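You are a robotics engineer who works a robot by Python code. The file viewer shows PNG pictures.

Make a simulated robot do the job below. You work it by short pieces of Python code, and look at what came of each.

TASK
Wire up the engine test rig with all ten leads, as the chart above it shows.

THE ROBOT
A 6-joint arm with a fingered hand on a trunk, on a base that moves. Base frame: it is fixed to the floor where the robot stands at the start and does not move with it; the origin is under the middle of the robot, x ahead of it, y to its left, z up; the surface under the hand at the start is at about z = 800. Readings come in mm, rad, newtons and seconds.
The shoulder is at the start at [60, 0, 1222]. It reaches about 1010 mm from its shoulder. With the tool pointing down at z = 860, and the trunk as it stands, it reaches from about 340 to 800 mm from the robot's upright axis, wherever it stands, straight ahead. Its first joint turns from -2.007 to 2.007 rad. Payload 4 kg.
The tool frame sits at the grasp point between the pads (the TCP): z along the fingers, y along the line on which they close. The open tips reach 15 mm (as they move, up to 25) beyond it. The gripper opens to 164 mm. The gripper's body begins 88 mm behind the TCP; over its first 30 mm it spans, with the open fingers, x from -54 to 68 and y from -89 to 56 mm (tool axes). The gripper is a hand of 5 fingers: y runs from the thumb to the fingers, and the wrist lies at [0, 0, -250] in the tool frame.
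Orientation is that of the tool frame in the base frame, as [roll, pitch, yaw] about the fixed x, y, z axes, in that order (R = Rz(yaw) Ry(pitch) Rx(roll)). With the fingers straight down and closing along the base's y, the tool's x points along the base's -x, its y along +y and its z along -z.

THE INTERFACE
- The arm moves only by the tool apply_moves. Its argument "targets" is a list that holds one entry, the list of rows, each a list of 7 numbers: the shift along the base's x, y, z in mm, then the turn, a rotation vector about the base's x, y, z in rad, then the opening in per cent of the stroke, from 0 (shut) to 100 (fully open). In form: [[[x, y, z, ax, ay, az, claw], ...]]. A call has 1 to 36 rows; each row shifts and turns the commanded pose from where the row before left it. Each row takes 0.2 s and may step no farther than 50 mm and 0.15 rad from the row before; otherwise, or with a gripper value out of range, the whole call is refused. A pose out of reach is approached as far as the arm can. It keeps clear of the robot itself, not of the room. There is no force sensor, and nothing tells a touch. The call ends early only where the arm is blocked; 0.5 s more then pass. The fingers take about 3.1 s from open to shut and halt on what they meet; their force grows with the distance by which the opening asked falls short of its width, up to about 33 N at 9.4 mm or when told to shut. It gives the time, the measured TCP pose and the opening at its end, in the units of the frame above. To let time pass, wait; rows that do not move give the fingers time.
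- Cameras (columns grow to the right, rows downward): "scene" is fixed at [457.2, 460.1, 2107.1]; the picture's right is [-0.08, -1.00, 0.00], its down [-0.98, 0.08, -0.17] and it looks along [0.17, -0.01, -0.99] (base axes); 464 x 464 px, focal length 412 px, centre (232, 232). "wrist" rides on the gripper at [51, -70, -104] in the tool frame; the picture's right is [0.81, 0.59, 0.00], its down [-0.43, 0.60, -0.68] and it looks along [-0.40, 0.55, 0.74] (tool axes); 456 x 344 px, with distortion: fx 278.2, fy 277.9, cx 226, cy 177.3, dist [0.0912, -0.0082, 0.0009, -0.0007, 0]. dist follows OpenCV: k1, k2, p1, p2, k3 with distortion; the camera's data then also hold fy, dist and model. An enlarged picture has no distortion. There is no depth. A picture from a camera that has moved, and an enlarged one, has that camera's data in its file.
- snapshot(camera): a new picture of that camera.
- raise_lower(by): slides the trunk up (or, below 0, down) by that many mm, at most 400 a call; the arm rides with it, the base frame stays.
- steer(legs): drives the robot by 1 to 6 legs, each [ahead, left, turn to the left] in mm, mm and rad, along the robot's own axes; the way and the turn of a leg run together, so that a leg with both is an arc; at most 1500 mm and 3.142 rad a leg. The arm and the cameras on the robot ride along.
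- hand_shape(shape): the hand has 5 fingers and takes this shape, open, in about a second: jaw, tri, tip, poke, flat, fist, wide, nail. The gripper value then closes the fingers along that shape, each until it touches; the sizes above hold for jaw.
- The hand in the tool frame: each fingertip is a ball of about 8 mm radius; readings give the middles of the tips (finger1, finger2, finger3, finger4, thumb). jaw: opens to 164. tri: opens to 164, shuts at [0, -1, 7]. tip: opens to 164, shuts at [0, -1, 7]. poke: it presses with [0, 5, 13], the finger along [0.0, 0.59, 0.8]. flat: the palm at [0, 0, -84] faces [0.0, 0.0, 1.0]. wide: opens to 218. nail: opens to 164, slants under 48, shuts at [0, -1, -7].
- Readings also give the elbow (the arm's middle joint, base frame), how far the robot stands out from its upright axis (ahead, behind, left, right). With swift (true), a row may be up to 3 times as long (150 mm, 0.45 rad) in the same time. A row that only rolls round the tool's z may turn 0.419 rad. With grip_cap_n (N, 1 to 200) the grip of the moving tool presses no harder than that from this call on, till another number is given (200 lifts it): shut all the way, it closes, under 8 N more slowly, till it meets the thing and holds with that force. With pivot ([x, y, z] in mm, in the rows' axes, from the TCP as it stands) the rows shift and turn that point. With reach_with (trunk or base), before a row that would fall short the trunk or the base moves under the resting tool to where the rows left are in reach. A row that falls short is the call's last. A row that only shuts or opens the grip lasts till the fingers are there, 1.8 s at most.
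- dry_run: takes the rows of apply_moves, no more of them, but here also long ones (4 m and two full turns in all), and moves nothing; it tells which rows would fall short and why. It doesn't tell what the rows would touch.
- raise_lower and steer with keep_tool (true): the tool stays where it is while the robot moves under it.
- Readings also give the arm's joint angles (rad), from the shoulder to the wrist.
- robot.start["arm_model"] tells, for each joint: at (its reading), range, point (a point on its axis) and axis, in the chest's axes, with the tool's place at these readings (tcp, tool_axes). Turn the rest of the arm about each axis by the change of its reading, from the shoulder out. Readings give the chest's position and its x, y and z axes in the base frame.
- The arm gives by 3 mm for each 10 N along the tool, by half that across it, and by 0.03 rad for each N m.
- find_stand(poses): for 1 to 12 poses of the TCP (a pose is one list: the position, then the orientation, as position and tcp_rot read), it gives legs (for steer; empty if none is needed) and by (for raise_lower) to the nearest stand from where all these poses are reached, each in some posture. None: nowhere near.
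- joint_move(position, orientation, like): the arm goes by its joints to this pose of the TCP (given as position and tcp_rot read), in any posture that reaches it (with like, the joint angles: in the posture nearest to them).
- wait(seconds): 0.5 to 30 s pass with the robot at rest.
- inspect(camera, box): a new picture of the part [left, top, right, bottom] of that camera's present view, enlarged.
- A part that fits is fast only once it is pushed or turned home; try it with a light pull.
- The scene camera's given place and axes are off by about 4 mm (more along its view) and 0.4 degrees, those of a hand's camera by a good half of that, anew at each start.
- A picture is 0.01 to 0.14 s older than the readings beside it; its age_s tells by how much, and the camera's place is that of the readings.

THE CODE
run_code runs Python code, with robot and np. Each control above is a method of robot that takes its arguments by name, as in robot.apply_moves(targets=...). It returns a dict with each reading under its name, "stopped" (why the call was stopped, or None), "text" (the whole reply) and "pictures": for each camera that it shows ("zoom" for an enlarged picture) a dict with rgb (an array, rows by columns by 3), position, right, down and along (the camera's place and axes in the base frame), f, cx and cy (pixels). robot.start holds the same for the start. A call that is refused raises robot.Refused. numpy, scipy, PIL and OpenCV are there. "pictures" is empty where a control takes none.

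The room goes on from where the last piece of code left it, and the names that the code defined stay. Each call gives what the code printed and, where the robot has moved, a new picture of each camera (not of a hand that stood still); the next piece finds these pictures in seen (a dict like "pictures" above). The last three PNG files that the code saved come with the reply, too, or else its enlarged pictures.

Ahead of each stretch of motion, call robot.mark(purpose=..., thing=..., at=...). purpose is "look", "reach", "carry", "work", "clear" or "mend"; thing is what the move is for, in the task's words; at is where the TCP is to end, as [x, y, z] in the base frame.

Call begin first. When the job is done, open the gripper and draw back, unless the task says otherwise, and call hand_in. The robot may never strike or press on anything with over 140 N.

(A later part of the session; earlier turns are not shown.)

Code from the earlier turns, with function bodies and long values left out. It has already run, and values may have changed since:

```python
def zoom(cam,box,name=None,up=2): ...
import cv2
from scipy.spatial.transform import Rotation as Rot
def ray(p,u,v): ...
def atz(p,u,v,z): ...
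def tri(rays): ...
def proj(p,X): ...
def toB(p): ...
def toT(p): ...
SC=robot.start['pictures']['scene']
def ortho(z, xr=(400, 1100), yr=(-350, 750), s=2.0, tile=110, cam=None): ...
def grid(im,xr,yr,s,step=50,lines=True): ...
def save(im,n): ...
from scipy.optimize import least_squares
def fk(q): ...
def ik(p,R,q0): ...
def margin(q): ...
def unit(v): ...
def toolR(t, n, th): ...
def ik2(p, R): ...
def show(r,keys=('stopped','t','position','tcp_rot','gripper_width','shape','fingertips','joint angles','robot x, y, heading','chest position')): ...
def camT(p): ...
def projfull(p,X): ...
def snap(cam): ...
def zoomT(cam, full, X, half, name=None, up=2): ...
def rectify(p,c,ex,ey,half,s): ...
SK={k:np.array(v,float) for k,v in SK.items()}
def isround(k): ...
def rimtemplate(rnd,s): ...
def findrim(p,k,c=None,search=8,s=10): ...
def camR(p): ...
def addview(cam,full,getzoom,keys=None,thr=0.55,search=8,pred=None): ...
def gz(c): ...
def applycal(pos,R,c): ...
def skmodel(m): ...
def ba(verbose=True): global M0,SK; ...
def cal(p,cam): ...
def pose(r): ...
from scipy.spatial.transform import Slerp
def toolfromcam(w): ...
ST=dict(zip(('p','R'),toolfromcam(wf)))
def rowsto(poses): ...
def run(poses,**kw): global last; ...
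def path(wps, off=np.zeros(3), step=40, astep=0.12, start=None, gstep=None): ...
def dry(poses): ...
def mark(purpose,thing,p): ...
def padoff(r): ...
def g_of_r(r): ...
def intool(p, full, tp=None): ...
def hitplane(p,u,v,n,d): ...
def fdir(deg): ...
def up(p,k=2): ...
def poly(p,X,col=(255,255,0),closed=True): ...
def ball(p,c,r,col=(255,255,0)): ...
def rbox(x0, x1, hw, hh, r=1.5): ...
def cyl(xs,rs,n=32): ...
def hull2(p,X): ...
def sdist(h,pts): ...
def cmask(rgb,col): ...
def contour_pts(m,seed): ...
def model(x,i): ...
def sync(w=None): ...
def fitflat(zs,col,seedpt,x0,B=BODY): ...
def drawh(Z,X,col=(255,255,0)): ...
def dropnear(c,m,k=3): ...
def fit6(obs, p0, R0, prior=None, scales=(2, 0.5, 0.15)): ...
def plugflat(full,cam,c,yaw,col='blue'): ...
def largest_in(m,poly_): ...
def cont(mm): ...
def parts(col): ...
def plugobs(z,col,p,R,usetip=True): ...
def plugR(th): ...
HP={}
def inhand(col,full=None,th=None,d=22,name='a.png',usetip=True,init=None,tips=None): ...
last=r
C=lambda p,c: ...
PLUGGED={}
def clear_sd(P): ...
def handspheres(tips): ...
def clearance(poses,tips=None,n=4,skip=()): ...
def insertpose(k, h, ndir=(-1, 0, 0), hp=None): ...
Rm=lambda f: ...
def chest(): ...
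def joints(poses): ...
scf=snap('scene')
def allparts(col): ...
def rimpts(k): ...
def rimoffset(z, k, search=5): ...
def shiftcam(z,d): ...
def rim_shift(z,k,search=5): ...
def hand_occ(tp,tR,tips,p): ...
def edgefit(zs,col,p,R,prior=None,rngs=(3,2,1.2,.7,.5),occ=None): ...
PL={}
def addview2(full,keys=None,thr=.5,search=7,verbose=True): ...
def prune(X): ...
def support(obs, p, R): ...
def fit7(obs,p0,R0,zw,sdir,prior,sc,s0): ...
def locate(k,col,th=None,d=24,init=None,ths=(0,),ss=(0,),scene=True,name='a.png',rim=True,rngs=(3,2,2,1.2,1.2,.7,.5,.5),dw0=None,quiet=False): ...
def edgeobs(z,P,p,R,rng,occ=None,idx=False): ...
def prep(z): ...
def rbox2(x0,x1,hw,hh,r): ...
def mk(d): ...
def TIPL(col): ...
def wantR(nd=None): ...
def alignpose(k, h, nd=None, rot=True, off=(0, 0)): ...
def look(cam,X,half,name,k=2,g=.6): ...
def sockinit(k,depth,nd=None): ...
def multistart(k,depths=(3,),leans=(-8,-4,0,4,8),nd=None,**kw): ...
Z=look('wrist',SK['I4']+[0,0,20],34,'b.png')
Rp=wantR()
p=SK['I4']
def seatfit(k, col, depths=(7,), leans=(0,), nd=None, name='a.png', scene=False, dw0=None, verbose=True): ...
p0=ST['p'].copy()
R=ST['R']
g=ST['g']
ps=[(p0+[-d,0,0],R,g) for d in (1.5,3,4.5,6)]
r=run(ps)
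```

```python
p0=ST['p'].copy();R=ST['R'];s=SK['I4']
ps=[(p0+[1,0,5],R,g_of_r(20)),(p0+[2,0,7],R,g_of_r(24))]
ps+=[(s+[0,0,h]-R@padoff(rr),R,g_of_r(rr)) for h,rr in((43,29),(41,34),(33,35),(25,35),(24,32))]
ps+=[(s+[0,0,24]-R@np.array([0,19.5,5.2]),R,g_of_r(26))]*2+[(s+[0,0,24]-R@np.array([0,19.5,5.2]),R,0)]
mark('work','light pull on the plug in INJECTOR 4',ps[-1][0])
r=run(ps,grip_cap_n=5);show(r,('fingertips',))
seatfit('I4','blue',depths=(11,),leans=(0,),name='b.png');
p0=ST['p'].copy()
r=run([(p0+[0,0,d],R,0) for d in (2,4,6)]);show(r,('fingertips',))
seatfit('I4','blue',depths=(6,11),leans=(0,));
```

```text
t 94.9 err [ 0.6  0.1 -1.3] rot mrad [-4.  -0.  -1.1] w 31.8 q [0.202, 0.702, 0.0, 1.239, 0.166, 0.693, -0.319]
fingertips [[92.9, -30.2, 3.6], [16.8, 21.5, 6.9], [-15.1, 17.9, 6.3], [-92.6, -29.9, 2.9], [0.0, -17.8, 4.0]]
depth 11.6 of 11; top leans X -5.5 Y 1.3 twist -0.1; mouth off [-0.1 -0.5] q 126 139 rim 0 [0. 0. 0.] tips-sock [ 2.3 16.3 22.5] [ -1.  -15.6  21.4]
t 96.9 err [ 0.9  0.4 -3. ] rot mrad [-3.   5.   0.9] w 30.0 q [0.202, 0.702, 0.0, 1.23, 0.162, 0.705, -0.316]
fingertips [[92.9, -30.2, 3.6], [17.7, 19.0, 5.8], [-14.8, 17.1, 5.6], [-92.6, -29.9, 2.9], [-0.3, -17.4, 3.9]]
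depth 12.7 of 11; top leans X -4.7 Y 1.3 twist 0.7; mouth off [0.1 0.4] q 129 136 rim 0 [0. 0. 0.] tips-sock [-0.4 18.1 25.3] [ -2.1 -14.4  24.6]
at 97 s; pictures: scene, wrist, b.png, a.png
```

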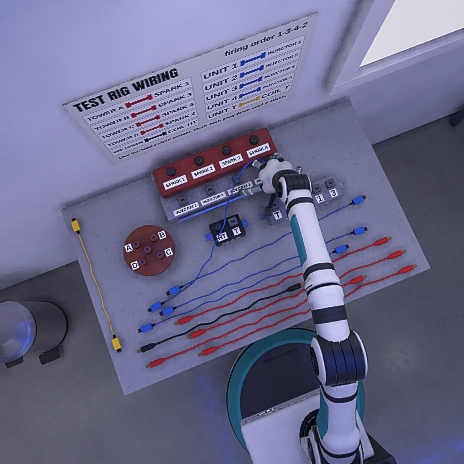

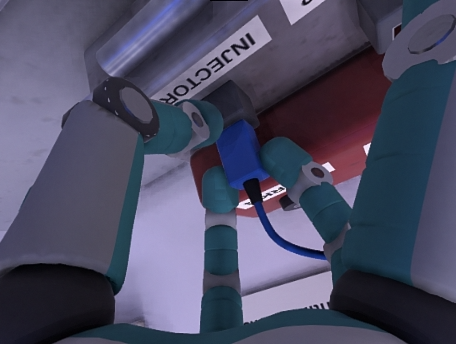

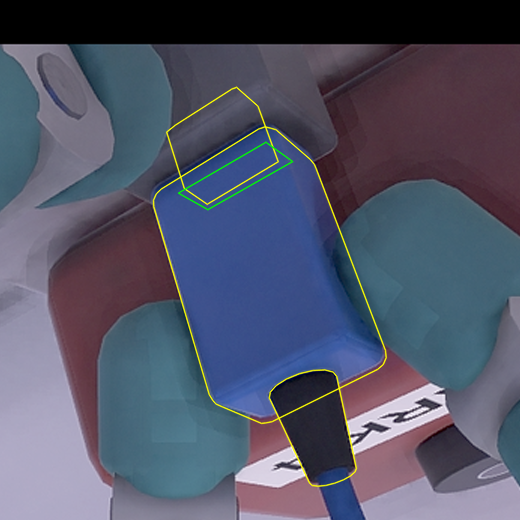

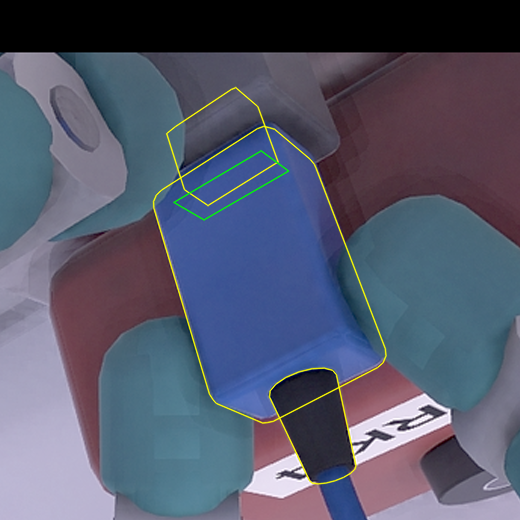

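```python
PLUGGED['I4']='blue'
SCc=cal(scf,'scene')
def flatinit(full,cam,c,yaw,col):
    z=cal(zoomT(cam,cal(full,cam),[c[0],c[1],808],40),cam);return z
def flatfit(col,c,yaw,cams=('scene',),name=None,rngs=(4,3,2,1.2,.7,.5),occ=None,zc=None):
    # plug lying on the bench: front face centre and yaw. c = guess of the body's middle
    rnd=col in('red','black');z0=zc or (808.6 if rnd else 807.3);P=allparts(col);zs=[]
    for cam in cams:
        zs.append(flatinit(snap(cam) if cam=='wrist' else scf,cam,c,yaw,col))
    m=20 if rnd else 16.5;x=np.array([c[0]+m*np.cos(yaw),c[1]+m*np.sin(yaw),yaw,z0,0])
    def M(x): return np.array([x[0],x[1],x[3]]),Rot.from_euler('ZY',[x[2],x[4]]).as_matrix()
    wz=.3 if 'wrist' in cams else 20
    for rng in rngs:
        S=support([o for z in zs for o in edgeobs(z,P,*M(x),rng,occ)],*M(x));s_=rng/3
        def f(x):
            p,R=M(x);res=np.concatenate([((projfull(z,X@R.T+p)-cc)*n).sum(1)*np.linalg.norm(z['position']-p)/z['f'] for z,X,n,cc in S])
            return np.r_[np.sign(res)*s_*np.sqrt(np.log1p((res/s_)**2)),(x[3]-z0)*wz,x[4]*30]
        s=least_squares(f,x,x_scale=[1,1,.03,1,.03],max_nfev=20);x=s.x
    p,R=M(x)
    if name:
        ims=[]
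        for z in zs:
            Z=dict(z);Z['rgb']=np.clip((z['rgb']/255.)**.7*255,0,255).astype(np.uint8);u,v=projfull(Z,p-R[:,0]*20)[0];h=int(48*z['f']/np.linalg.norm(z['position']-p));kf=480/(2*h)
            Mx=np.array([[kf,0,240-kf*(u-.5)-.5],[0,kf,240-kf*(v-.5)-.5]]);Z['rgb']=cv2.warpAffine(Z['rgb'],Mx,(480,480),flags=cv2.INTER_CUBIC);Z.update(f=z['f']*kf,cx=240+kf*(z['cx']-u),cy=240+kf*(z['cy']-v))
            for X in P: drawh(Z,X@R.T+p)
            ims.append(Z['rgb'])
        save(np.hstack(ims),name)
    print('flat',col,p,'yaw %.1f pitch %.1f'%(np.degrees(x[2]),np.degrees(x[4])),'q',np.sum(abs(s.fun[:-2])<.25),len(s.fun)-2)
    return p,R
def tipsat(r,idle=113): return [[idle,-37,-12],[.588*r,.809*r,7],[-.588*r,.809*r,7],[-idle,-37,-12],[0,-r,7]]
p,Rp=flatfit('blue',(630,-156),-np.pi/2,name='a.png')
TH=np.radians(35);R=toolR(Rp[:,0]*[1,1,0],[0,0,1],TH);rr=27
pin=p-Rp[:,0]*42;pin[2]=808.5
p0=ST['p'].copy();R0=ST['R']
rel=[(p0+[-2,0,-2],R0,g_of_r(30)),(p0+[-6,0,-3],R0,g_of_r(35)),(p0+[-6,0,-3],R0,g_of_r(35))]
cur=rel[-1][0]+R0@padoff(rr);Rm=lambda f:Slerp([0,1],Rot.from_matrix([R0,R]))(f).as_matrix()
ps=path([(cur+[-25,-3,25],R0,g_of_r(35),20),([800,-30,985],Rm(.3),g_of_r(30)),(pin+[10,0,100],Rm(.95),g_of_r(rr)),(pin+[0,0,30],R,g_of_r(rr),25)],off=padoff(rr),start=rel[-1])
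print(joints(rel+ps),clearance(ps[2:],tipsat(30)),len(ps))
```

```text
flat blue [ 629.2 -170.3  807.3] yaw -95.3 pitch 0.4 q 186 234
{'err': np.float64(0.0), 'margin': np.float64(0.26), 'j6min': np.float64(0.69), 'dq': np.float64(0.11), 'end': [0.36, 0.5, 0.0, 1.72, -0.78, 0.9, -1.35]} [('table', (29.1, 'f2', 17)), ('plugI4', (31.9, 'f2', 0)), ('unit', (50.2, 'f4', 17)), ('U2', (57.5, 'f5', 0))] 20
at 99 s; pictures: a.png
```

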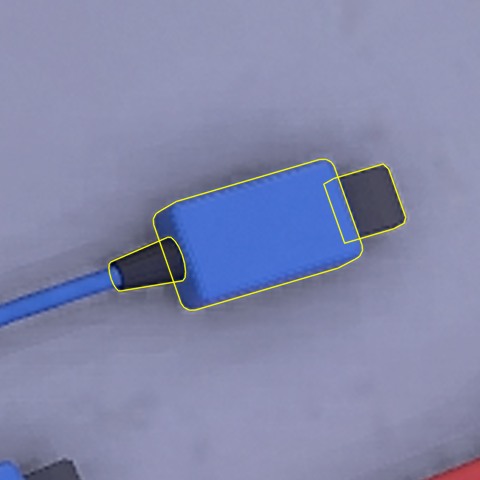

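```python
mark('clear','plug in INJECTOR 4',rel[-1][0]);r=run(rel)
mark('reach','right plug of the second blue lead',ps[-1][0]);r=run(ps);show(r,('fingertips',))
wf=snap('wrist');tp,tR=toolfromcam(wf);print(tp-ST['p'])
p,Rp=flatfit('blue',(630,-154),np.radians(-95),cams=('wrist',),name='a.png')
addview2(wf);
_=look('scene',SK['I4'],70,'b.png',1,.8)
```

```text
t 100.5 err [-1.5  1.2 -1.5] rot mrad [-4.   4.   0.9] w 58.1 q [0.204, 0.682, 0.0, 1.267, 0.168, 0.688, -0.323]
t 105.0 err [ 0.1  0.5 -1.4] rot mrad [3.4 1.7 4.5] w 39.3 q [0.361, 0.497, 0.0, 1.726, -0.782, 0.895, -1.356]
fingertips [[112.8, -36.0, -10.6], [16.1, 22.1, 5.5], [-16.4, 21.8, 7.0], [-112.8, -36.8, -11.2], [-0.7, -27.0, 6.4]]
[ 0.1 -0.6 -1.7]
flat blue [ 628.9 -171.6  806.2] yaw -95.6 pitch -0.1 q 222 222
{}
at 105 s; pictures: scene, wrist, a.png, b.png
```

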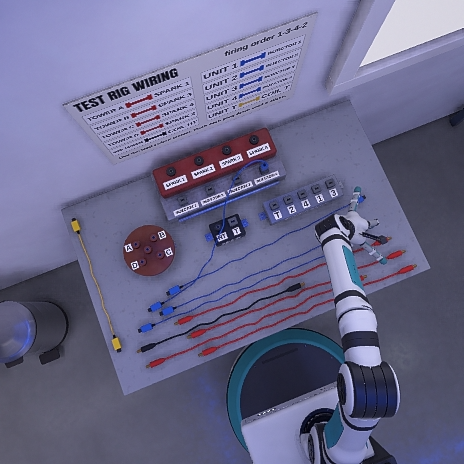

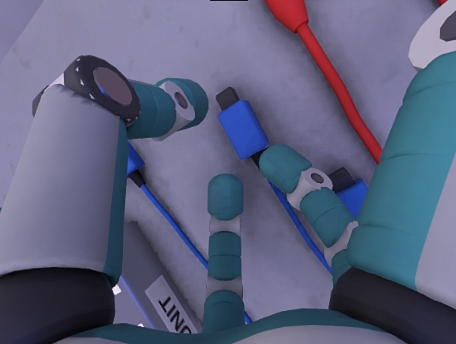

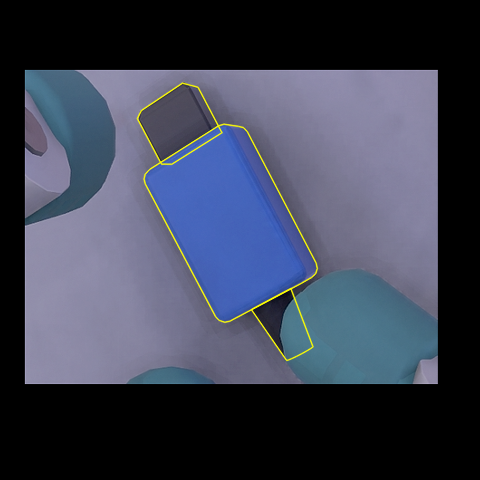

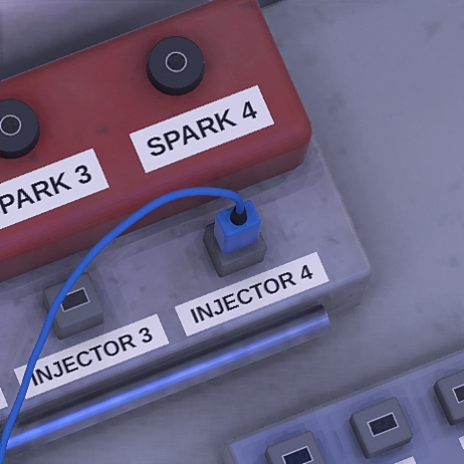

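```python
def pickposes(p,Rp,th,back,r0,r1,dz,tp,lat=0):
    # p,Rp: plug as the wrist camera has it; tp: tool place by the same picture
    R=toolR(Rp[:,0]*[1,1,0],[0,0,1],th);e=ST['p']-tp
    pin=p-unit(Rp[:,0]*[1,1,0])*back+[0,0,dz]+e+lat*Rp[:,1]
    ps=path([(pin+[0,0,12]-1.5*Rp[:,0],R,g_of_r(r0),14),(pin-1.5*Rp[:,0]+[0,0,.5],R,g_of_r(r0),6)],off=padoff(r0))
    n=int(np.ceil((r0-r1)/2.6))
    for i in range(1,n+1):
        rr=r0+(r1-r0)*i/n;ps.append((pin+(1-i/n)*(-1.5*Rp[:,0]+[0,0,.5])-R@padoff(rr),R,g_of_r(rr)))
    return ps
ps=pickposes(p,Rp,TH,41.5,27,19.7,1.0,tp)
ps+=[(ps[-1][0],ps[-1][1],g_of_r(15))]*2
mark('reach','right plug of the second blue lead',ps[-1][0])
r=run(ps,grip_cap_n=8);show(r,('fingertips',))
HP['col']='blue';locate(None,'blue',th=TH,d=41,scene=False,ths=(-5,0,5))
```

```text
t 112.0 err [-0.9  0.6  0.6] rot mrad [3.4 1.7 7. ] w 20.1 q [0.354, 0.543, 0.0, 1.745, -0.819, 0.855, -1.292]
fingertips [[88.4, -29.2, 5.1], [10.7, 10.0, 3.8], [-8.6, 9.3, 4.0], [-90.3, -28.6, 4.8], [0.7, -9.6, 1.4]]
theta 38.3 yaw 0.9 roll 2.5 q 146/147 tips [-42.9 -11.    3.6] [-42.6   8.3   3. ] [-29.2  -0.1  17.2] dw [ 0. -0. -0.] 0
at 112 s; pictures: scene, wrist, a.png
```

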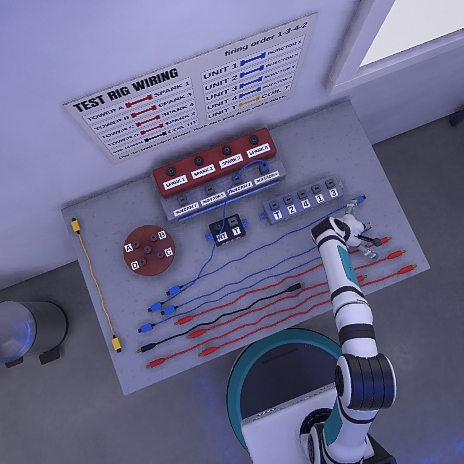

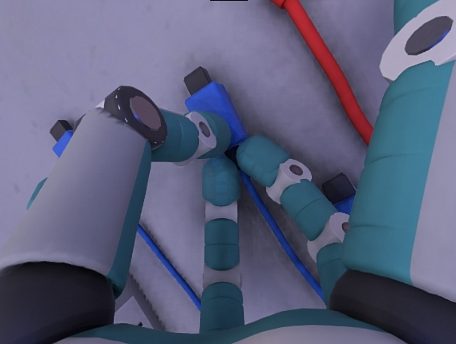

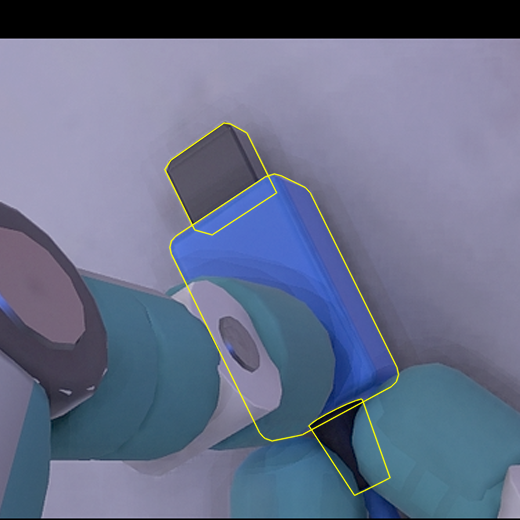

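```python
def pinoff(): return (np.array(last['fingertips'][1])+last['fingertips'][2])/2
def carry(k,h=18,nd=None,top=None,via=None,lift=60):
    Rp=wantR(nd);R1=Rp@HP['R'].T;p1=SK[k]+[0,0,h+TIPL(HP['col'])]-R1@HP['p'];pin=pinoff()
    cur=ST['p']+ST['R']@pin;tgt=p1+R1@pin;Rm=lambda f:Slerp([0,1],Rot.from_matrix([ST['R'],R1]))(f).as_matrix();g=ST['g']
    top=top or tgt[2]+25;d=tgt-cur;d[2]=0
    w=[(cur+[0,0,15],ST['R'],g,12),(cur+[0,0,lift]+d*.06,Rm(.08),g,30)]
    mid=cur+d*.55;mid[2]=top
    w+=[(mid,Rm(.68),g)] if via is None else [(v,Rm(f),g) for v,f in via]
    w+=[(tgt+[0,0,18]-unit(d)*10,R1,g),(tgt,R1,g,15)]
    return path(w,off=pin,astep=.13)
ps=carry('U3')
J=joints(ps);print(J,clearance(ps[3:]),len(ps));assert J['dq']<.7 and J['margin']>.05
mark('carry','blue plug to UNIT 3',ps[-1][0])
r=run(ps);show(r,('fingertips',))
locate('U3','blue',ths=(-8,0,8))
```

```text
{'err': np.float64(0.0), 'margin': np.float64(0.5), 'j6min': np.float64(0.52), 'dq': np.float64(0.21), 'end': [0.6, 0.51, 0.0, 1.66, 1.25, 0.52, -1.67]} [('U4', (35.2, 'f1', 16)), ('U1', (43.1, 'f1', 16)), ('unit', (46.9, 'f1', 16)), ('U3', (49.1, 'f5', 16))] 20
t 116.9 err [-0.3  0.2 -1. ] rot mrad [-0.2  6.2  1.1] w 20.0 q [0.606, 0.511, 0.0, 1.662, 1.243, 0.524, -1.662]
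fingertips [[88.4, -29.2, 5.1], [9.2, 8.8, 4.0], [-8.6, 9.3, 4.0], [-90.3, -28.6, 4.8], [0.7, -9.6, 1.4]]
theta 32.2 yaw -2.8 roll -1.4 q 152/156 tips [-42.9  -9.6   4.1] [-42.4   8.2   4.3] [-28.3  -2.1  16.3] dw [0.8 0.3 0.4] 0.8
  tip-sock [-5.  -3.5 16.8] lean [-6.4 -3.9] twist 3.9 pin-sock [-3.3  0.5 69.7]
at 117 s; pictures: scene, wrist, a.png
```

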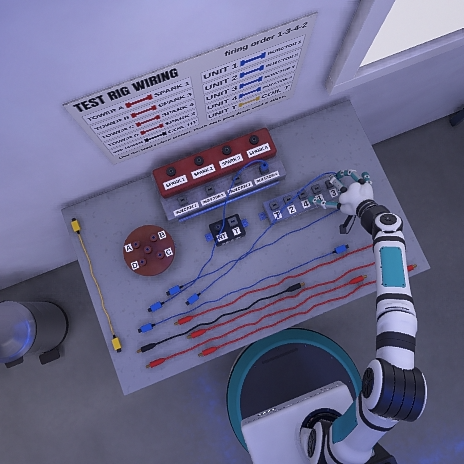

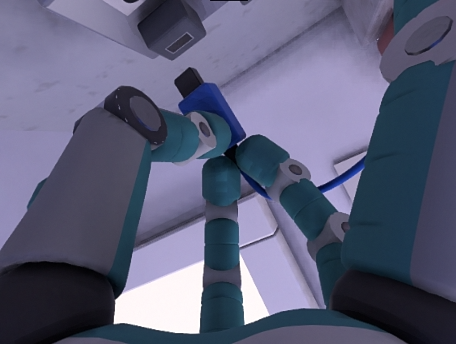

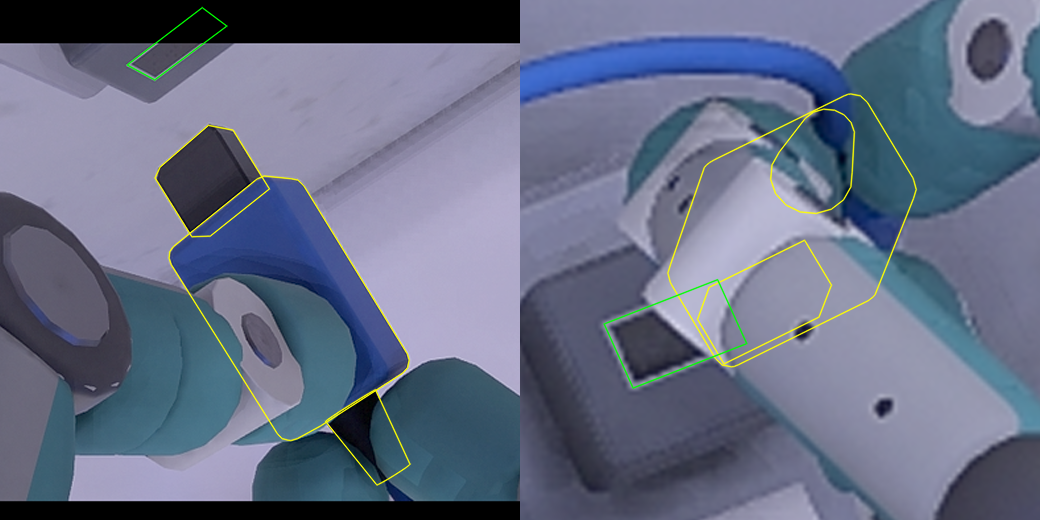

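```python
def TIPL(col): return 14 if col in('red','black') else 11
p1,R1=alignpose('U3',2)
ps=path([(p1+[0,0,5],R1,ST['g'],8),(p1,R1,ST['g'],4)],astep=.06)
print(clearance(ps),clearance([(p1-[0,0,7],R1,0)]),joints(ps))
mark('carry','blue plug to UNIT 3',p1)
r=run(ps);locate('U3','blue',scene=False)
```

```text
[('U4', (21.9, 'f1', 4)), ('U3', (32.9, 'f5', 4)), ('U1', (34.9, 'f1', 4)), ('unit', (36.0, 'f1', 4))] [('U4', (15.4, 'f1', 0)), ('U3', (26.6, 'f5', 0)), ('unit', (29.0, 'f1', 0)), ('U1', (30.7, 'f1', 0))] {'err': np.float64(0.0), 'margin': np.float64(0.82), 'j6min': np.float64(0.52), 'dq': np.float64(0.15), 'end': [0.61, 0.53, 0.0, 1.75, 1.66, 0.53, -1.99]}
t 118.3 err [-0.1  0.6 -1.9] rot mrad [-3.8  5.7  5.9] w 19.8 q [0.614, 0.525, 0.0, 1.749, 1.642, 0.529, -1.977]
theta 32.5 yaw -2.7 roll -1.4 q 150/151 tips [-42.8  -9.6   4. ] [-42.4   8.2   4.2] [-28.3  -2.1  16.3] dw [0.5 0.5 0.8] 0.72
  tip-sock [-0.9 -0.1  3.7] lean [ 0.2 -0.1] twist 0.2 pin-sock [-5.2  0.7 56.6]
at 118 s; pictures: scene, wrist, a.png
```

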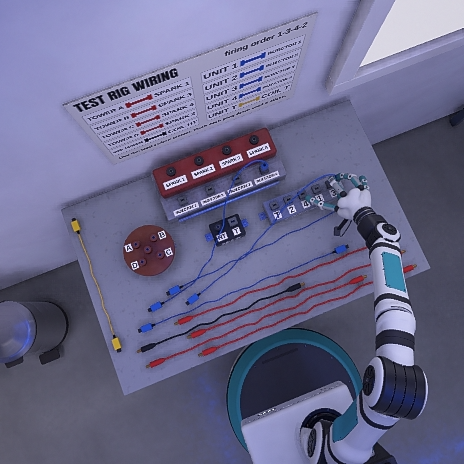

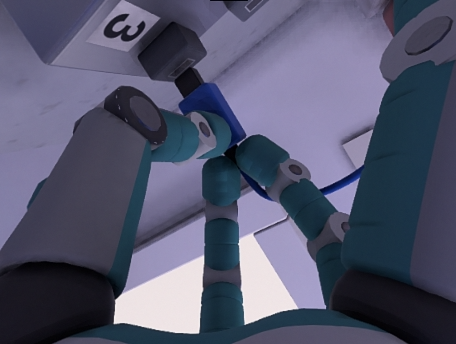

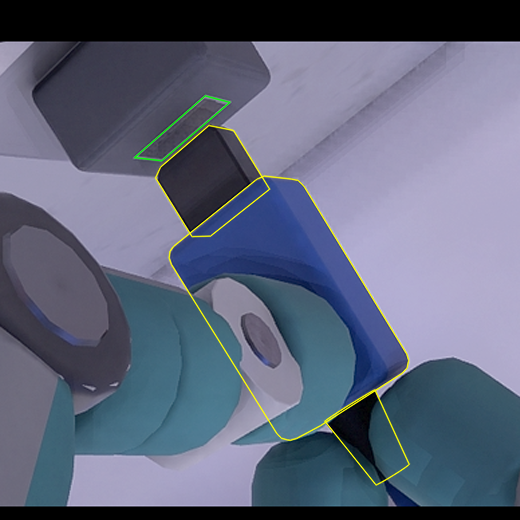

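```python
p0=ST['p'].copy();R=ST['R'];g=ST['g']
ps=[(p0+[.7,0,-d],R,g) for d in (2,4,6,8.5)]
mark('work','blue plug into UNIT 3',ps[-1][0])
r=run(ps);show(r,('fingertips',))
seatfit('U3','blue',depths=(0,3,5),leans=(0,));
```

```text
t 119.5 err [ 0.6  0.5 -0. ] rot mrad [-5.7  6.7  3.9] w 18.8 q [0.614, 0.541, 0.0, 1.747, 1.67, 0.531, -2.009]
fingertips [[88.4, -29.2, 5.1], [9.3, 9.7, 4.2], [-8.8, 10.5, 5.6], [-90.3, -28.6, 4.8], [-0.2, -10.0, 3.0]]
depth 3.3 of 11; top leans X 1.1 Y -0.4 twist 0.1; mouth off [0.3 0. ] q 152 153 rim 0.52 [-0.1 -0.9  0.6] tips-sock [-3.   9.3 50.3] [-1.8 -8.8 49.4]
at 119 s; pictures: scene, wrist, a.png
```

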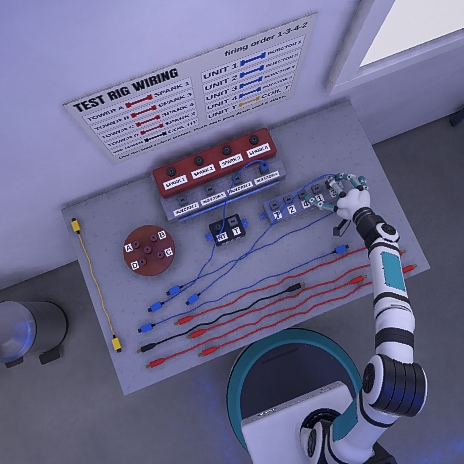

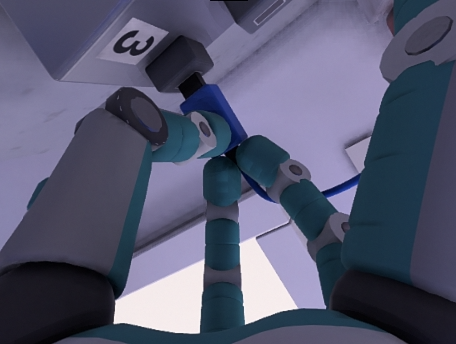

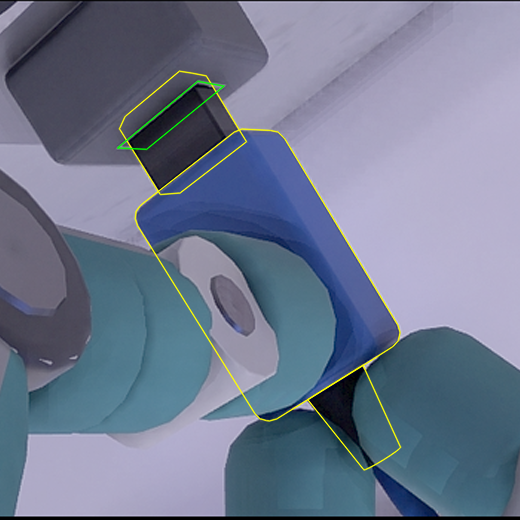

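```python
p0=ST['p'].copy();R=ST['R'];g=ST['g']
ps=[(p0+[-1.5*d/8,0,-d],R,g) for d in (2,4,6,8)]
mark('work','blue plug into UNIT 3',ps[-1][0])
r=run(ps);show(r,('fingertips',))
seatfit('U3','blue',depths=(5,8,11),leans=(0,4));
```

```text
t 120.8 err [-0.2  0.4  3. ] rot mrad [-7.8  0.8  4.6] w 15.9 q [0.614, 0.546, 0.0, 1.759, 1.705, 0.534, -2.049]
fingertips [[99.7, -31.3, -0.4], [8.9, 12.1, 5.9], [-9.6, 12.8, 6.5], [-99.7, -33.8, -1.2], [0.0, -10.7, 4.3]]
depth 5.9 of 11; top leans X 5.1 Y 0.2 twist -0.3; mouth off [0.3 0.1] q 120 122 rim 0.48 [0.5 0.  1.6] tips-sock [-2.2  9.7 46.1] [-1.7 -8.8 45.7]
at 121 s; pictures: scene, wrist, a.png
```

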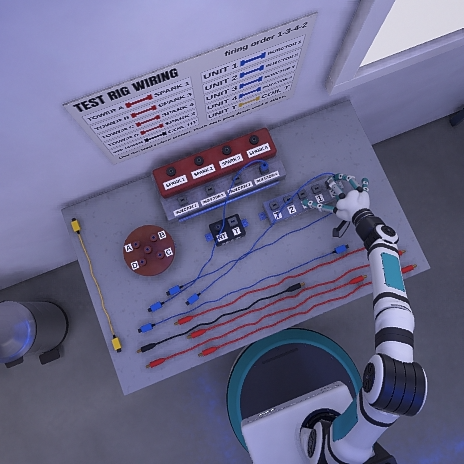

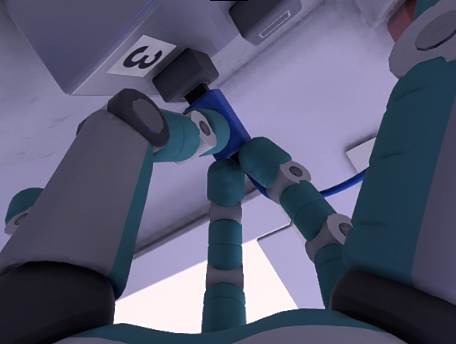

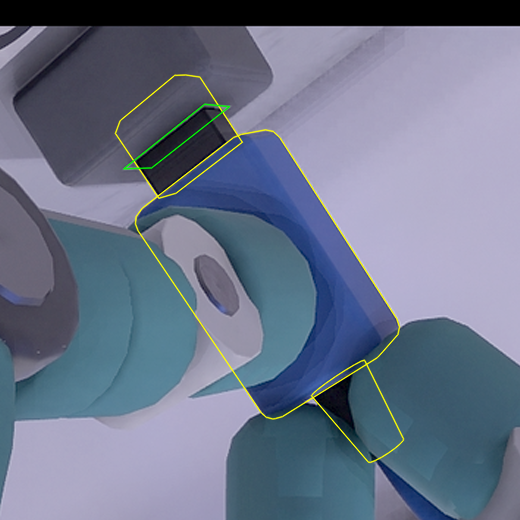

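```python
p0=ST['p'].copy();R=ST['R'];g=ST['g']
ps=[(p0+d,R,g) for d in ([-1.5,0,0],[-3,0,-.5],[-4,0,-1.5],[-4.3,0,-3])]
mark('work','blue plug into UNIT 3',ps[-1][0])
r=run(ps);show(r,('fingertips',))
seatfit('U3','blue',depths=(6,8,11),leans=(0,4));
```

```text
t 121.9 err [-0.3  2.   4.7] rot mrad [-6.9 -3.2  4.5] w 16.5 q [0.621, 0.545, 0.0, 1.77, 1.721, 0.541, -2.07]
fingertips [[99.7, -31.3, -0.4], [9.1, 13.5, 6.6], [-8.6, 13.4, 7.1], [-98.8, -32.2, -0.9], [0.0, -10.7, 4.3]]
depth 7.1 of 11; top leans X 0.5 Y -0.4 twist -0.2; mouth off [ 0.2 -0. ] q 116 117 rim 0.42 [0.2 0.1 0.6] tips-sock [-4.8  9.4 45.1] [-4.8 -8.3 44. ]
at 122 s; pictures: scene, wrist, a.png
```

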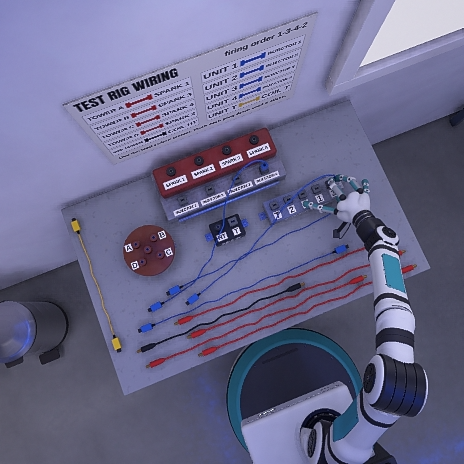

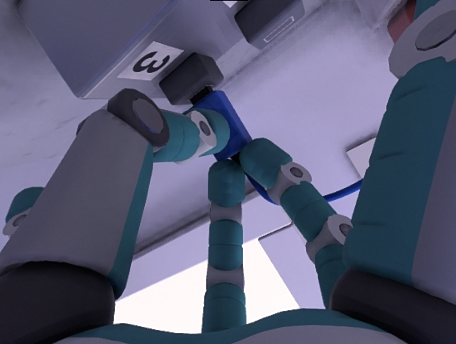

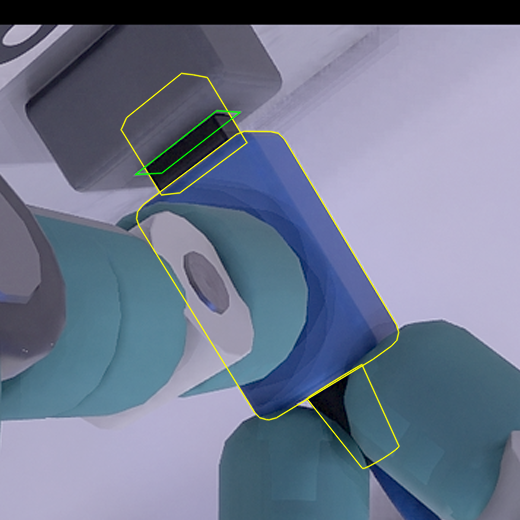

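```python
p0=ST['p'].copy();R=ST['R'];g=ST['g']
ps=[(p0+d,R,g) for d in ([-.3,0,-1.4],[-.6,0,-2.8],[-.8,0,-4])]
mark('work','blue plug into UNIT 3',ps[-1][0])
r=run(ps);show(r,('fingertips',))
seatfit('U3','blue',depths=(8,11),leans=(0,),dw0=np.array([.3,0,.8]));
```

```text
t 122.8 err [-0.7 -0.5  5.8] rot mrad [-6.9 -3.2  5.5] w 16.5 q [0.623, 0.55, 0.0, 1.772, 1.73, 0.545, -2.082]
fingertips [[99.7, -31.3, -0.4], [8.9, 13.8, 6.9], [-8.7, 14.8, 7.4], [-99.8, -32.9, -1.1], [0.0, -10.7, 4.3]]
depth 10.1 of 11; top leans X -0.2 Y -1.3 twist -0.1; mouth off [-0.  -0.1] q 101 104 rim 0.45 [ 0.2 -0.3  1.1] tips-sock [-6.   8.7 41.7] [-5.4 -8.9 41.6]
at 123 s; pictures: scene, wrist, a.png
```

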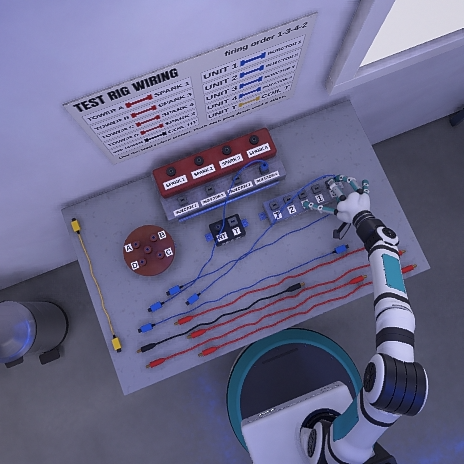

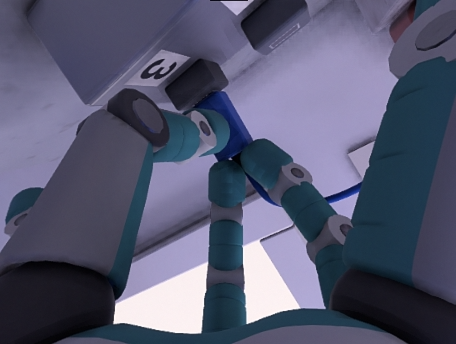

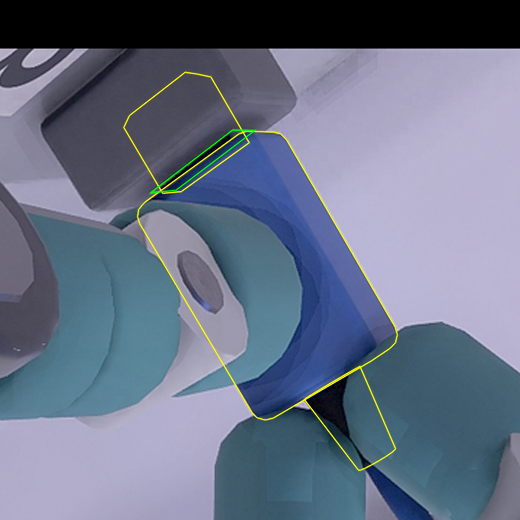

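```python
_=look('wrist',SK['U3']+[0,0,3],16,'c.png')
p0=ST['p'].copy();R=ST['R'];g=ST['g']
ps=[(p0+d,R,g) for d in ([-.2,0,-1.3],[-.4,0,-2.5])]
r=run(ps);show(r,('fingertips',))
seatfit('U3','blue',depths=(10,11),leans=(0,),dw0=np.array([.3,0,.8]));
_=look('wrist',SK['U3']+[0,0,3],16,'b.png')
```

```text
t 123.3 err [0.2 0.7 6.4] rot mrad [-5.9 -4.2  4.4] w 16.5 q [0.623, 0.552, 0.0, 1.775, 1.74, 0.546, -2.094]
fingertips [[99.7, -31.3, -0.4], [8.9, 13.8, 6.9], [-8.7, 14.8, 7.4], [-99.8, -32.9, -1.1], [0.0, -10.7, 4.3]]
depth 11.8 of 11; top leans X 2.6 Y -1.6 twist -0.1; mouth off [-0.2 -0.7] q 82 87 rim 0 [0.3 0.  0.8] tips-sock [-6.3  8.4 38.8] [-5.7 -9.2 38.6]
at 123 s; pictures: scene, wrist, c.png, a.png, b.png
```

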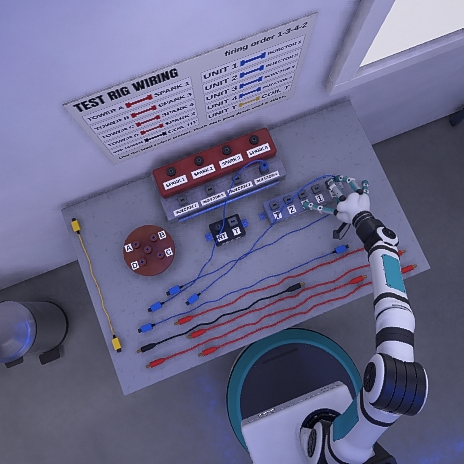

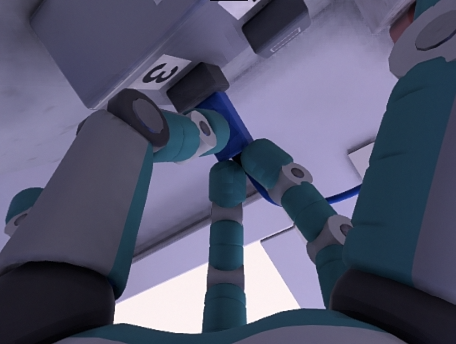

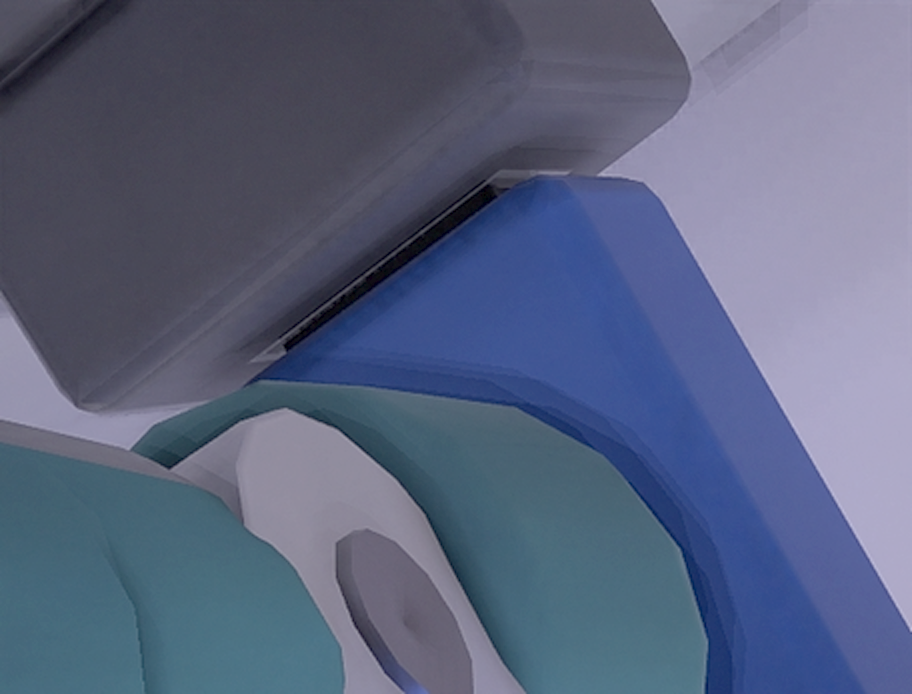

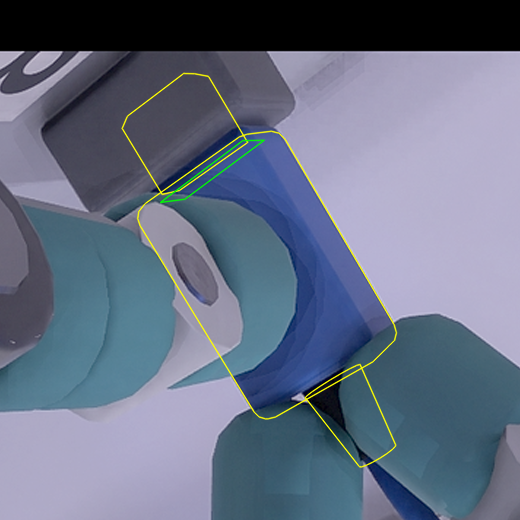

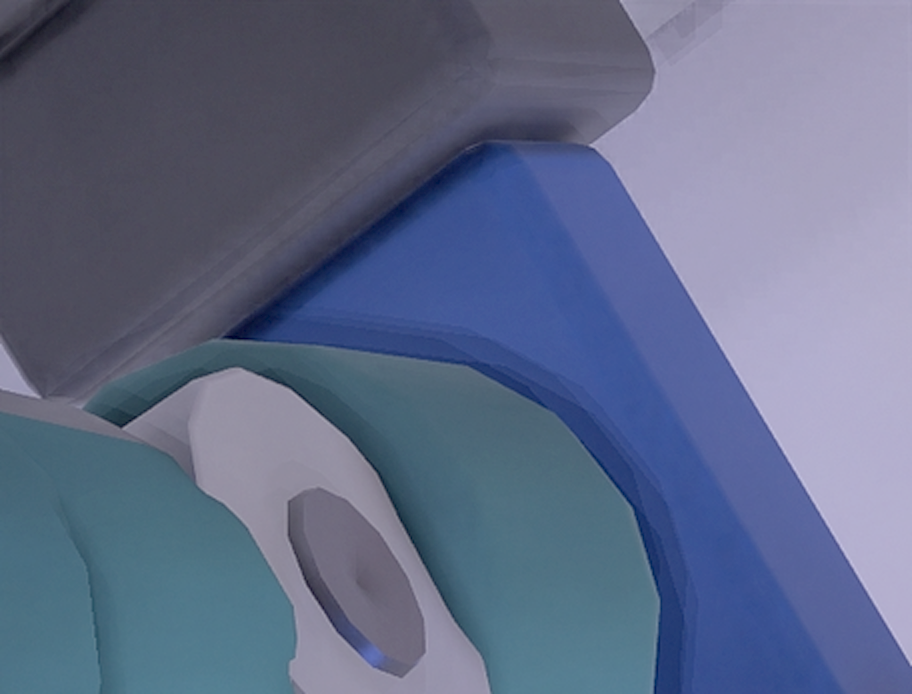

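```python
p0=ST['p'].copy();R=ST['R'];g=ST['g']
r=run([(p0+[0,0,-1.5],R,g)]);show(r,('fingertips',))
_=look('wrist',SK['U3']+[0,0,3],16,'c.png',1)
PLUGGED['U3']='blue'
p0=ST['p'].copy()
ps=[(p0+[2,0,5],R,g),(p0+[3,0,10],R,g),(p0+[2,0,14],R,g_of_r(20)),(p0+[-2,0,16],R,g_of_r(25)),(p0+[-5,0,18],R,g_of_r(30))]
mark('clear','plug in UNIT 3',ps[-1][0])
r=run(ps);show(r,('fingertips',))
_=look('wrist',SK['U3']+[0,0,3],16,'b.png',1)
def top(name='a.png',xr=(400,1100),yr=(-350,750),s=1.2,z=806,tile=150):
    global SC
    SC0=SC;c=cal(scf,'scene');SC=dict(c);
    for k in('position','right','down','along'): SC[k]=toB(c[k])
    H=int((xr[1]-xr[0])*s);W=int((yr[1]-yr[0])*s);xs=xr[1]-(np.arange(H)+.5)/s;ys=yr[1]-(np.arange(W)+.5)/s
    P=np.stack([np.repeat(xs,W),np.tile(ys,H),np.full(H*W,z)],-1);uv=projfull(c,P);out=np.zeros((H*W,3),np.uint8);SC=SC0
    u0,v0=np.floor(np.clip(uv.min(0),0,463));u1,v1=np.ceil(np.clip(uv.max(0),0,463));st=tile-4
    for a in np.arange(u0,u1,st):
        for b in np.arange(v0,v1,st):
            m=(uv[:,0]>=a)&(uv[:,0]<a+st)&(uv[:,1]>=b)&(uv[:,1]<b+st)
            if not m.any(): continue
            l=int(min(max(a-2,0),464-tile));t=int(min(max(b-2,0),464-tile));p=cal(camT(zoom('scene',[l,t,l+tile,t+tile])),'scene')
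            q=(projfull(p,P).reshape(H,W,2)-.5).astype(np.float32);out[m]=cv2.remap(p['rgb'],q[...,0],q[...,1],cv2.INTER_CUBIC,borderMode=cv2.BORDER_REPLICATE).reshape(-1,3)[m]
    out=np.clip((out.reshape(H,W,3)/255.)**.85*255,0,255).astype(np.uint8)
    save(grid(out,xr,yr,s,50,s>1.5),name)
top()
```

```text
t 123.9 err [-0.4 -0.4  6.3] rot mrad [-7.  -9.2  4.2] w 16.6 q [0.623, 0.555, 0.0, 1.775, 1.752, 0.55, -2.105]
fingertips [[99.7, -31.3, -0.4], [9.6, 14.6, 6.9], [-9.2, 15.5, 7.4], [-99.8, -32.9, -1.1], [0.0, -10.7, 4.3]]
t 125.4 err [0.5 1.2 0.5] rot mrad [-2.8  4.7  3.8] w 40.7 q [0.627, 0.52, 0.0, 1.785, 1.691, 0.545, -2.04]
fingertips [[113.0, -37.1, -11.6], [16.2, 23.0, 6.1], [-15.3, 23.1, 7.1], [-112.7, -37.2, -10.6], [-0.1, -27.9, 5.6]]
at 125 s; pictures: scene, wrist, c.png, b.png, a.png
```

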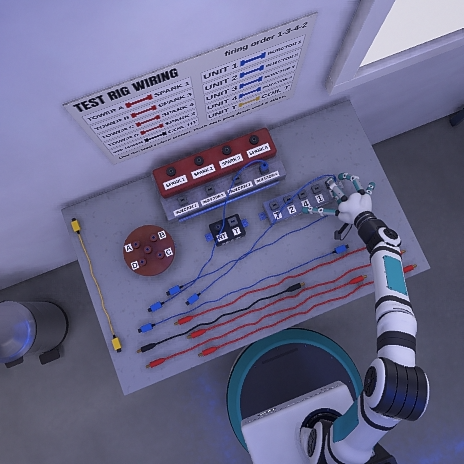

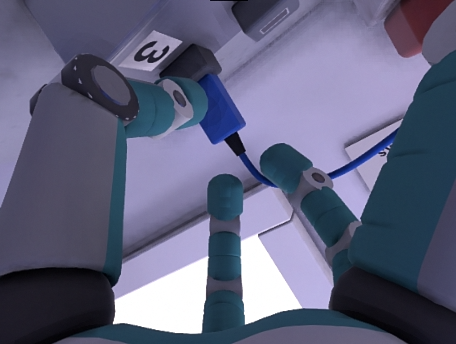

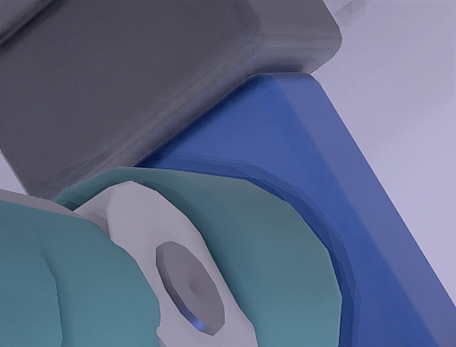

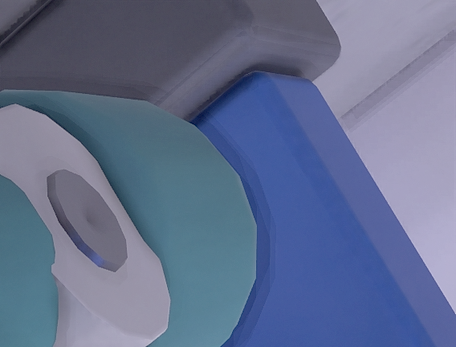

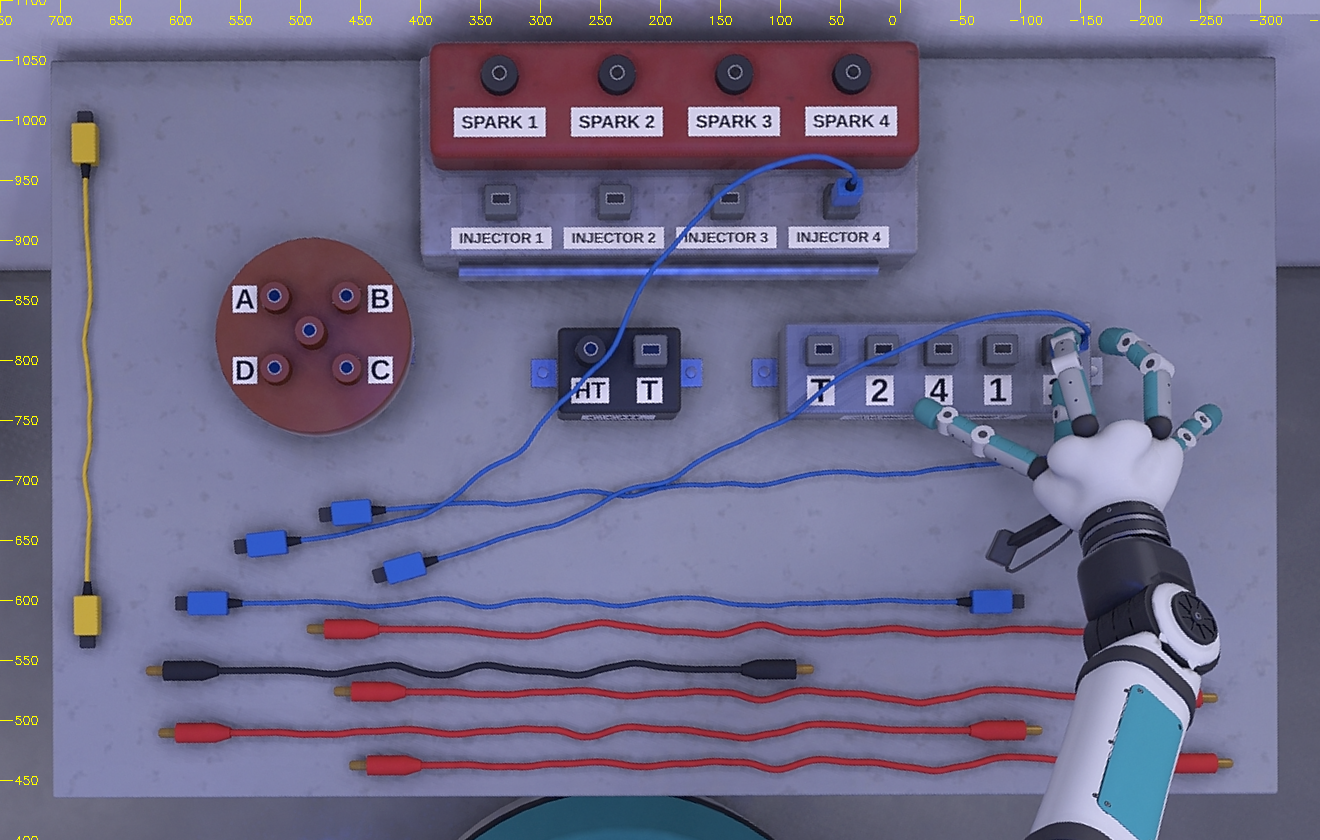

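```python
def quick(p,R,ch):
    # approximate joint values j2,j4,j6 from the wrist point
    w=p-250*R[:,2]-np.array([ch[0]+59,ch[1],ch[2]]);h=np.hypot(w[0],w[1]);d=np.hypot(h,w[2]);a,b=355.,406.
    if d>a+b-8: return None
    el=np.arctan2(w[2],h);al=np.arccos((a*a+d*d-b*b)/(2*a*d));ua=el+al;E=np.array([np.cos(ua)*a,np.sin(ua)*a]);fp=np.arctan2(w[2]-E[1],h-E[0])
    j2=np.pi/2-ua-.109;j4=ua-fp+.206;fp-=.096;az=np.arctan2(w[1],w[0]);f=np.array([np.cos(fp)*np.cos(az),np.cos(fp)*np.sin(az),np.sin(fp)])
    return j2,j4,np.arccos(f@R[:,2])
print(quick(ST['p'],ST['R'],chest()[0]),last['joint angles'])
PP={}
for k,(x,y,a) in {'Y1':(958,680,0),'Y2':(700,300,110),'B1r':(597,-52,-90),'B1l':(597,552,90),'B4r':(680,-200,-90),'B2l':(635,388,105),'B3l':(650,505,90)}.items():
    a=np.radians(a);R=toolR([np.cos(a),np.sin(a),0],[0,0,1],np.radians(36))
    for dz in (0,80): PP[k+str(dz)]=(np.array([x,y,808+dz])-R@[0,12,5],R)
for k in ['UT','U2','U4','U1','CT','I1','I2','I3']:
    for th in (32,40):
        R=toolR([0,0,-1],[-1,0,0],np.radians(th));PP[k+'_%d'%th]=(SK[k]+[0,0,45]-R@[0,10,4],R)
res=[]
for X in (75,100,120):
  for Y in range(200,560,20):
    for Z in range(800,1060,20):
        m=[]
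        for k,(p,R) in PP.items():
            q=quick(p,R,(X,Y,Z))
            m.append((-1,k) if q is None else (min(q[0]+.31,2.56-q[1],1.41-q[2],q[2]-.1,q[1]-.45),k))
        res.append((round(min(m)[0],2),X,Y,Z,min(m)[1]))
for r_ in sorted(res,reverse=True)[:12]: print(r_)
```

```text
(np.float64(0.5276626985715694), np.float64(1.7830476972713367), np.float64(0.5446338777534755)) [0.627, 0.52, 0.0, 1.785, 1.691, 0.545, -2.04]
(np.float64(-0.03), 120, 380, 1040, 'Y280')
(np.float64(-0.04), 120, 360, 1040, 'I1_40')
(np.float64(-0.04), 120, 300, 1040, 'I1_40')
(np.float64(-0.04), 120, 300, 1000, 'I1_40')
(np.float64(-0.05), 120, 400, 1040, 'Y280')
(np.float64(-0.05), 120, 340, 1040, 'I1_40')
(np.float64(-0.05), 120, 320, 1040, 'I1_40')
(np.float64(-0.06), 120, 380, 1020, 'Y280')
(np.float64(-0.06), 120, 360, 1020, 'I1_40')
(np.float64(-0.06), 120, 340, 1000, 'I1_40')
(np.float64(-0.06), 120, 320, 1000, 'I1_40')
(np.float64(-0.06), 120, 300, 1020, 'I1_40')
at 125 s; pictures: none, as the robot has not moved
```

```python
def jpath(wps,Rend,off,fr=None,gs=None,step=40,q_end=None,start=None):
    # point 'off' follows the waypoints; the wrist joints are blended between the two ends
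    c,Rc=chest();s=start or (ST['p'],ST['R'],ST['g'])
    q0,_=ik(Rc.T@(s[0]-c),Rc.T@s[1],np.array(last['joint angles']))
    pe=np.array(wps[-1],float)-Rend@off;q1,e=ik2(Rc.T@(pe-c),Rc.T@Rend);assert e<.5,e
    W=[]
    for w,f,g in zip(wps,fr,gs):
        q=q0+(q1-q0)*f
        def fn(x):
            qq=q.copy();qq[[0,1,3]]=x;p,R,_=fk(qq);return Rc@(p+R@off)+c-w
        q[[0,1,3]]=least_squares(fn,q[[0,1,3]]).x
        W.append((w,Rend if f==1 else s[1] if f==0 else Rc@fk(q)[1],g))
    return W
pY,RY=flatfit('yellow',(979,680),0,name='a.png')
cur=ST['p']+ST['R']@padoff(27)
Rmid=toolR([0.3,-1,0],[0,0,1],np.radians(15));Rmid=Rot.from_rotvec([0,-.45,0]).as_matrix()@Rmid
ps=path([(cur+[-30,-3,15],ST['R'],g_of_r(28),20),([760,-60,990],Slerp([0,1],Rot.from_matrix([ST['R'],Rmid]))(.6).as_matrix(),g_of_r(27)),([760,120,1010],Rmid,g_of_r(27))],off=padoff(27))
print(joints(ps),clearance(ps[1:]),len(ps))
mark('reach','yellow lead',ps[-1][0]);r=run(ps)
def drive(a,l,t=0):
    global last
    w0=toolfromcam(snap('wrist'));c0=np.array(last['robot x, y, heading'])
    r=robot.steer(legs=[[a,l,t]]);last=r;c1=np.array(r['robot x, y, heading'])
    sync();print('drive',r['stopped'],toT(r['chest position']),c1)
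robot.mark(purpose='reach',thing='yellow lead',at=[float(x) for x in toB(ST['p']+[30,190,0])])
drive(30,190)
```

```text
flat yellow [995.5 678.4 807.3] yaw 0.4 pitch 0.3 q 250 250
{'err': np.float64(0.0), 'margin': np.float64(0.52), 'j6min': np.float64(0.55), 'dq': np.float64(0.13), 'end': [0.06, 0.2, 0.0, 1.69, -0.33, 0.74, -1.69]} [('plugU3', (32.5, 'f3', 0)), ('unit', (36.7, 'f5', 0)), ('U3', (46.2, 'f5', 0)), ('U1', (56.7, 'f5', 0))] 20
t 130.2 err [-0.1  1.1 -1.6] rot mrad [-4.4 -0.7  7.6] w 38.5 q [0.058, 0.197, 0.0, 1.695, -0.326, 0.73, -1.695]
drive None [108.6 392.9 984.4] [-11.3 405.7   0.3]
at 132 s; pictures: scene, wrist, a.png
```

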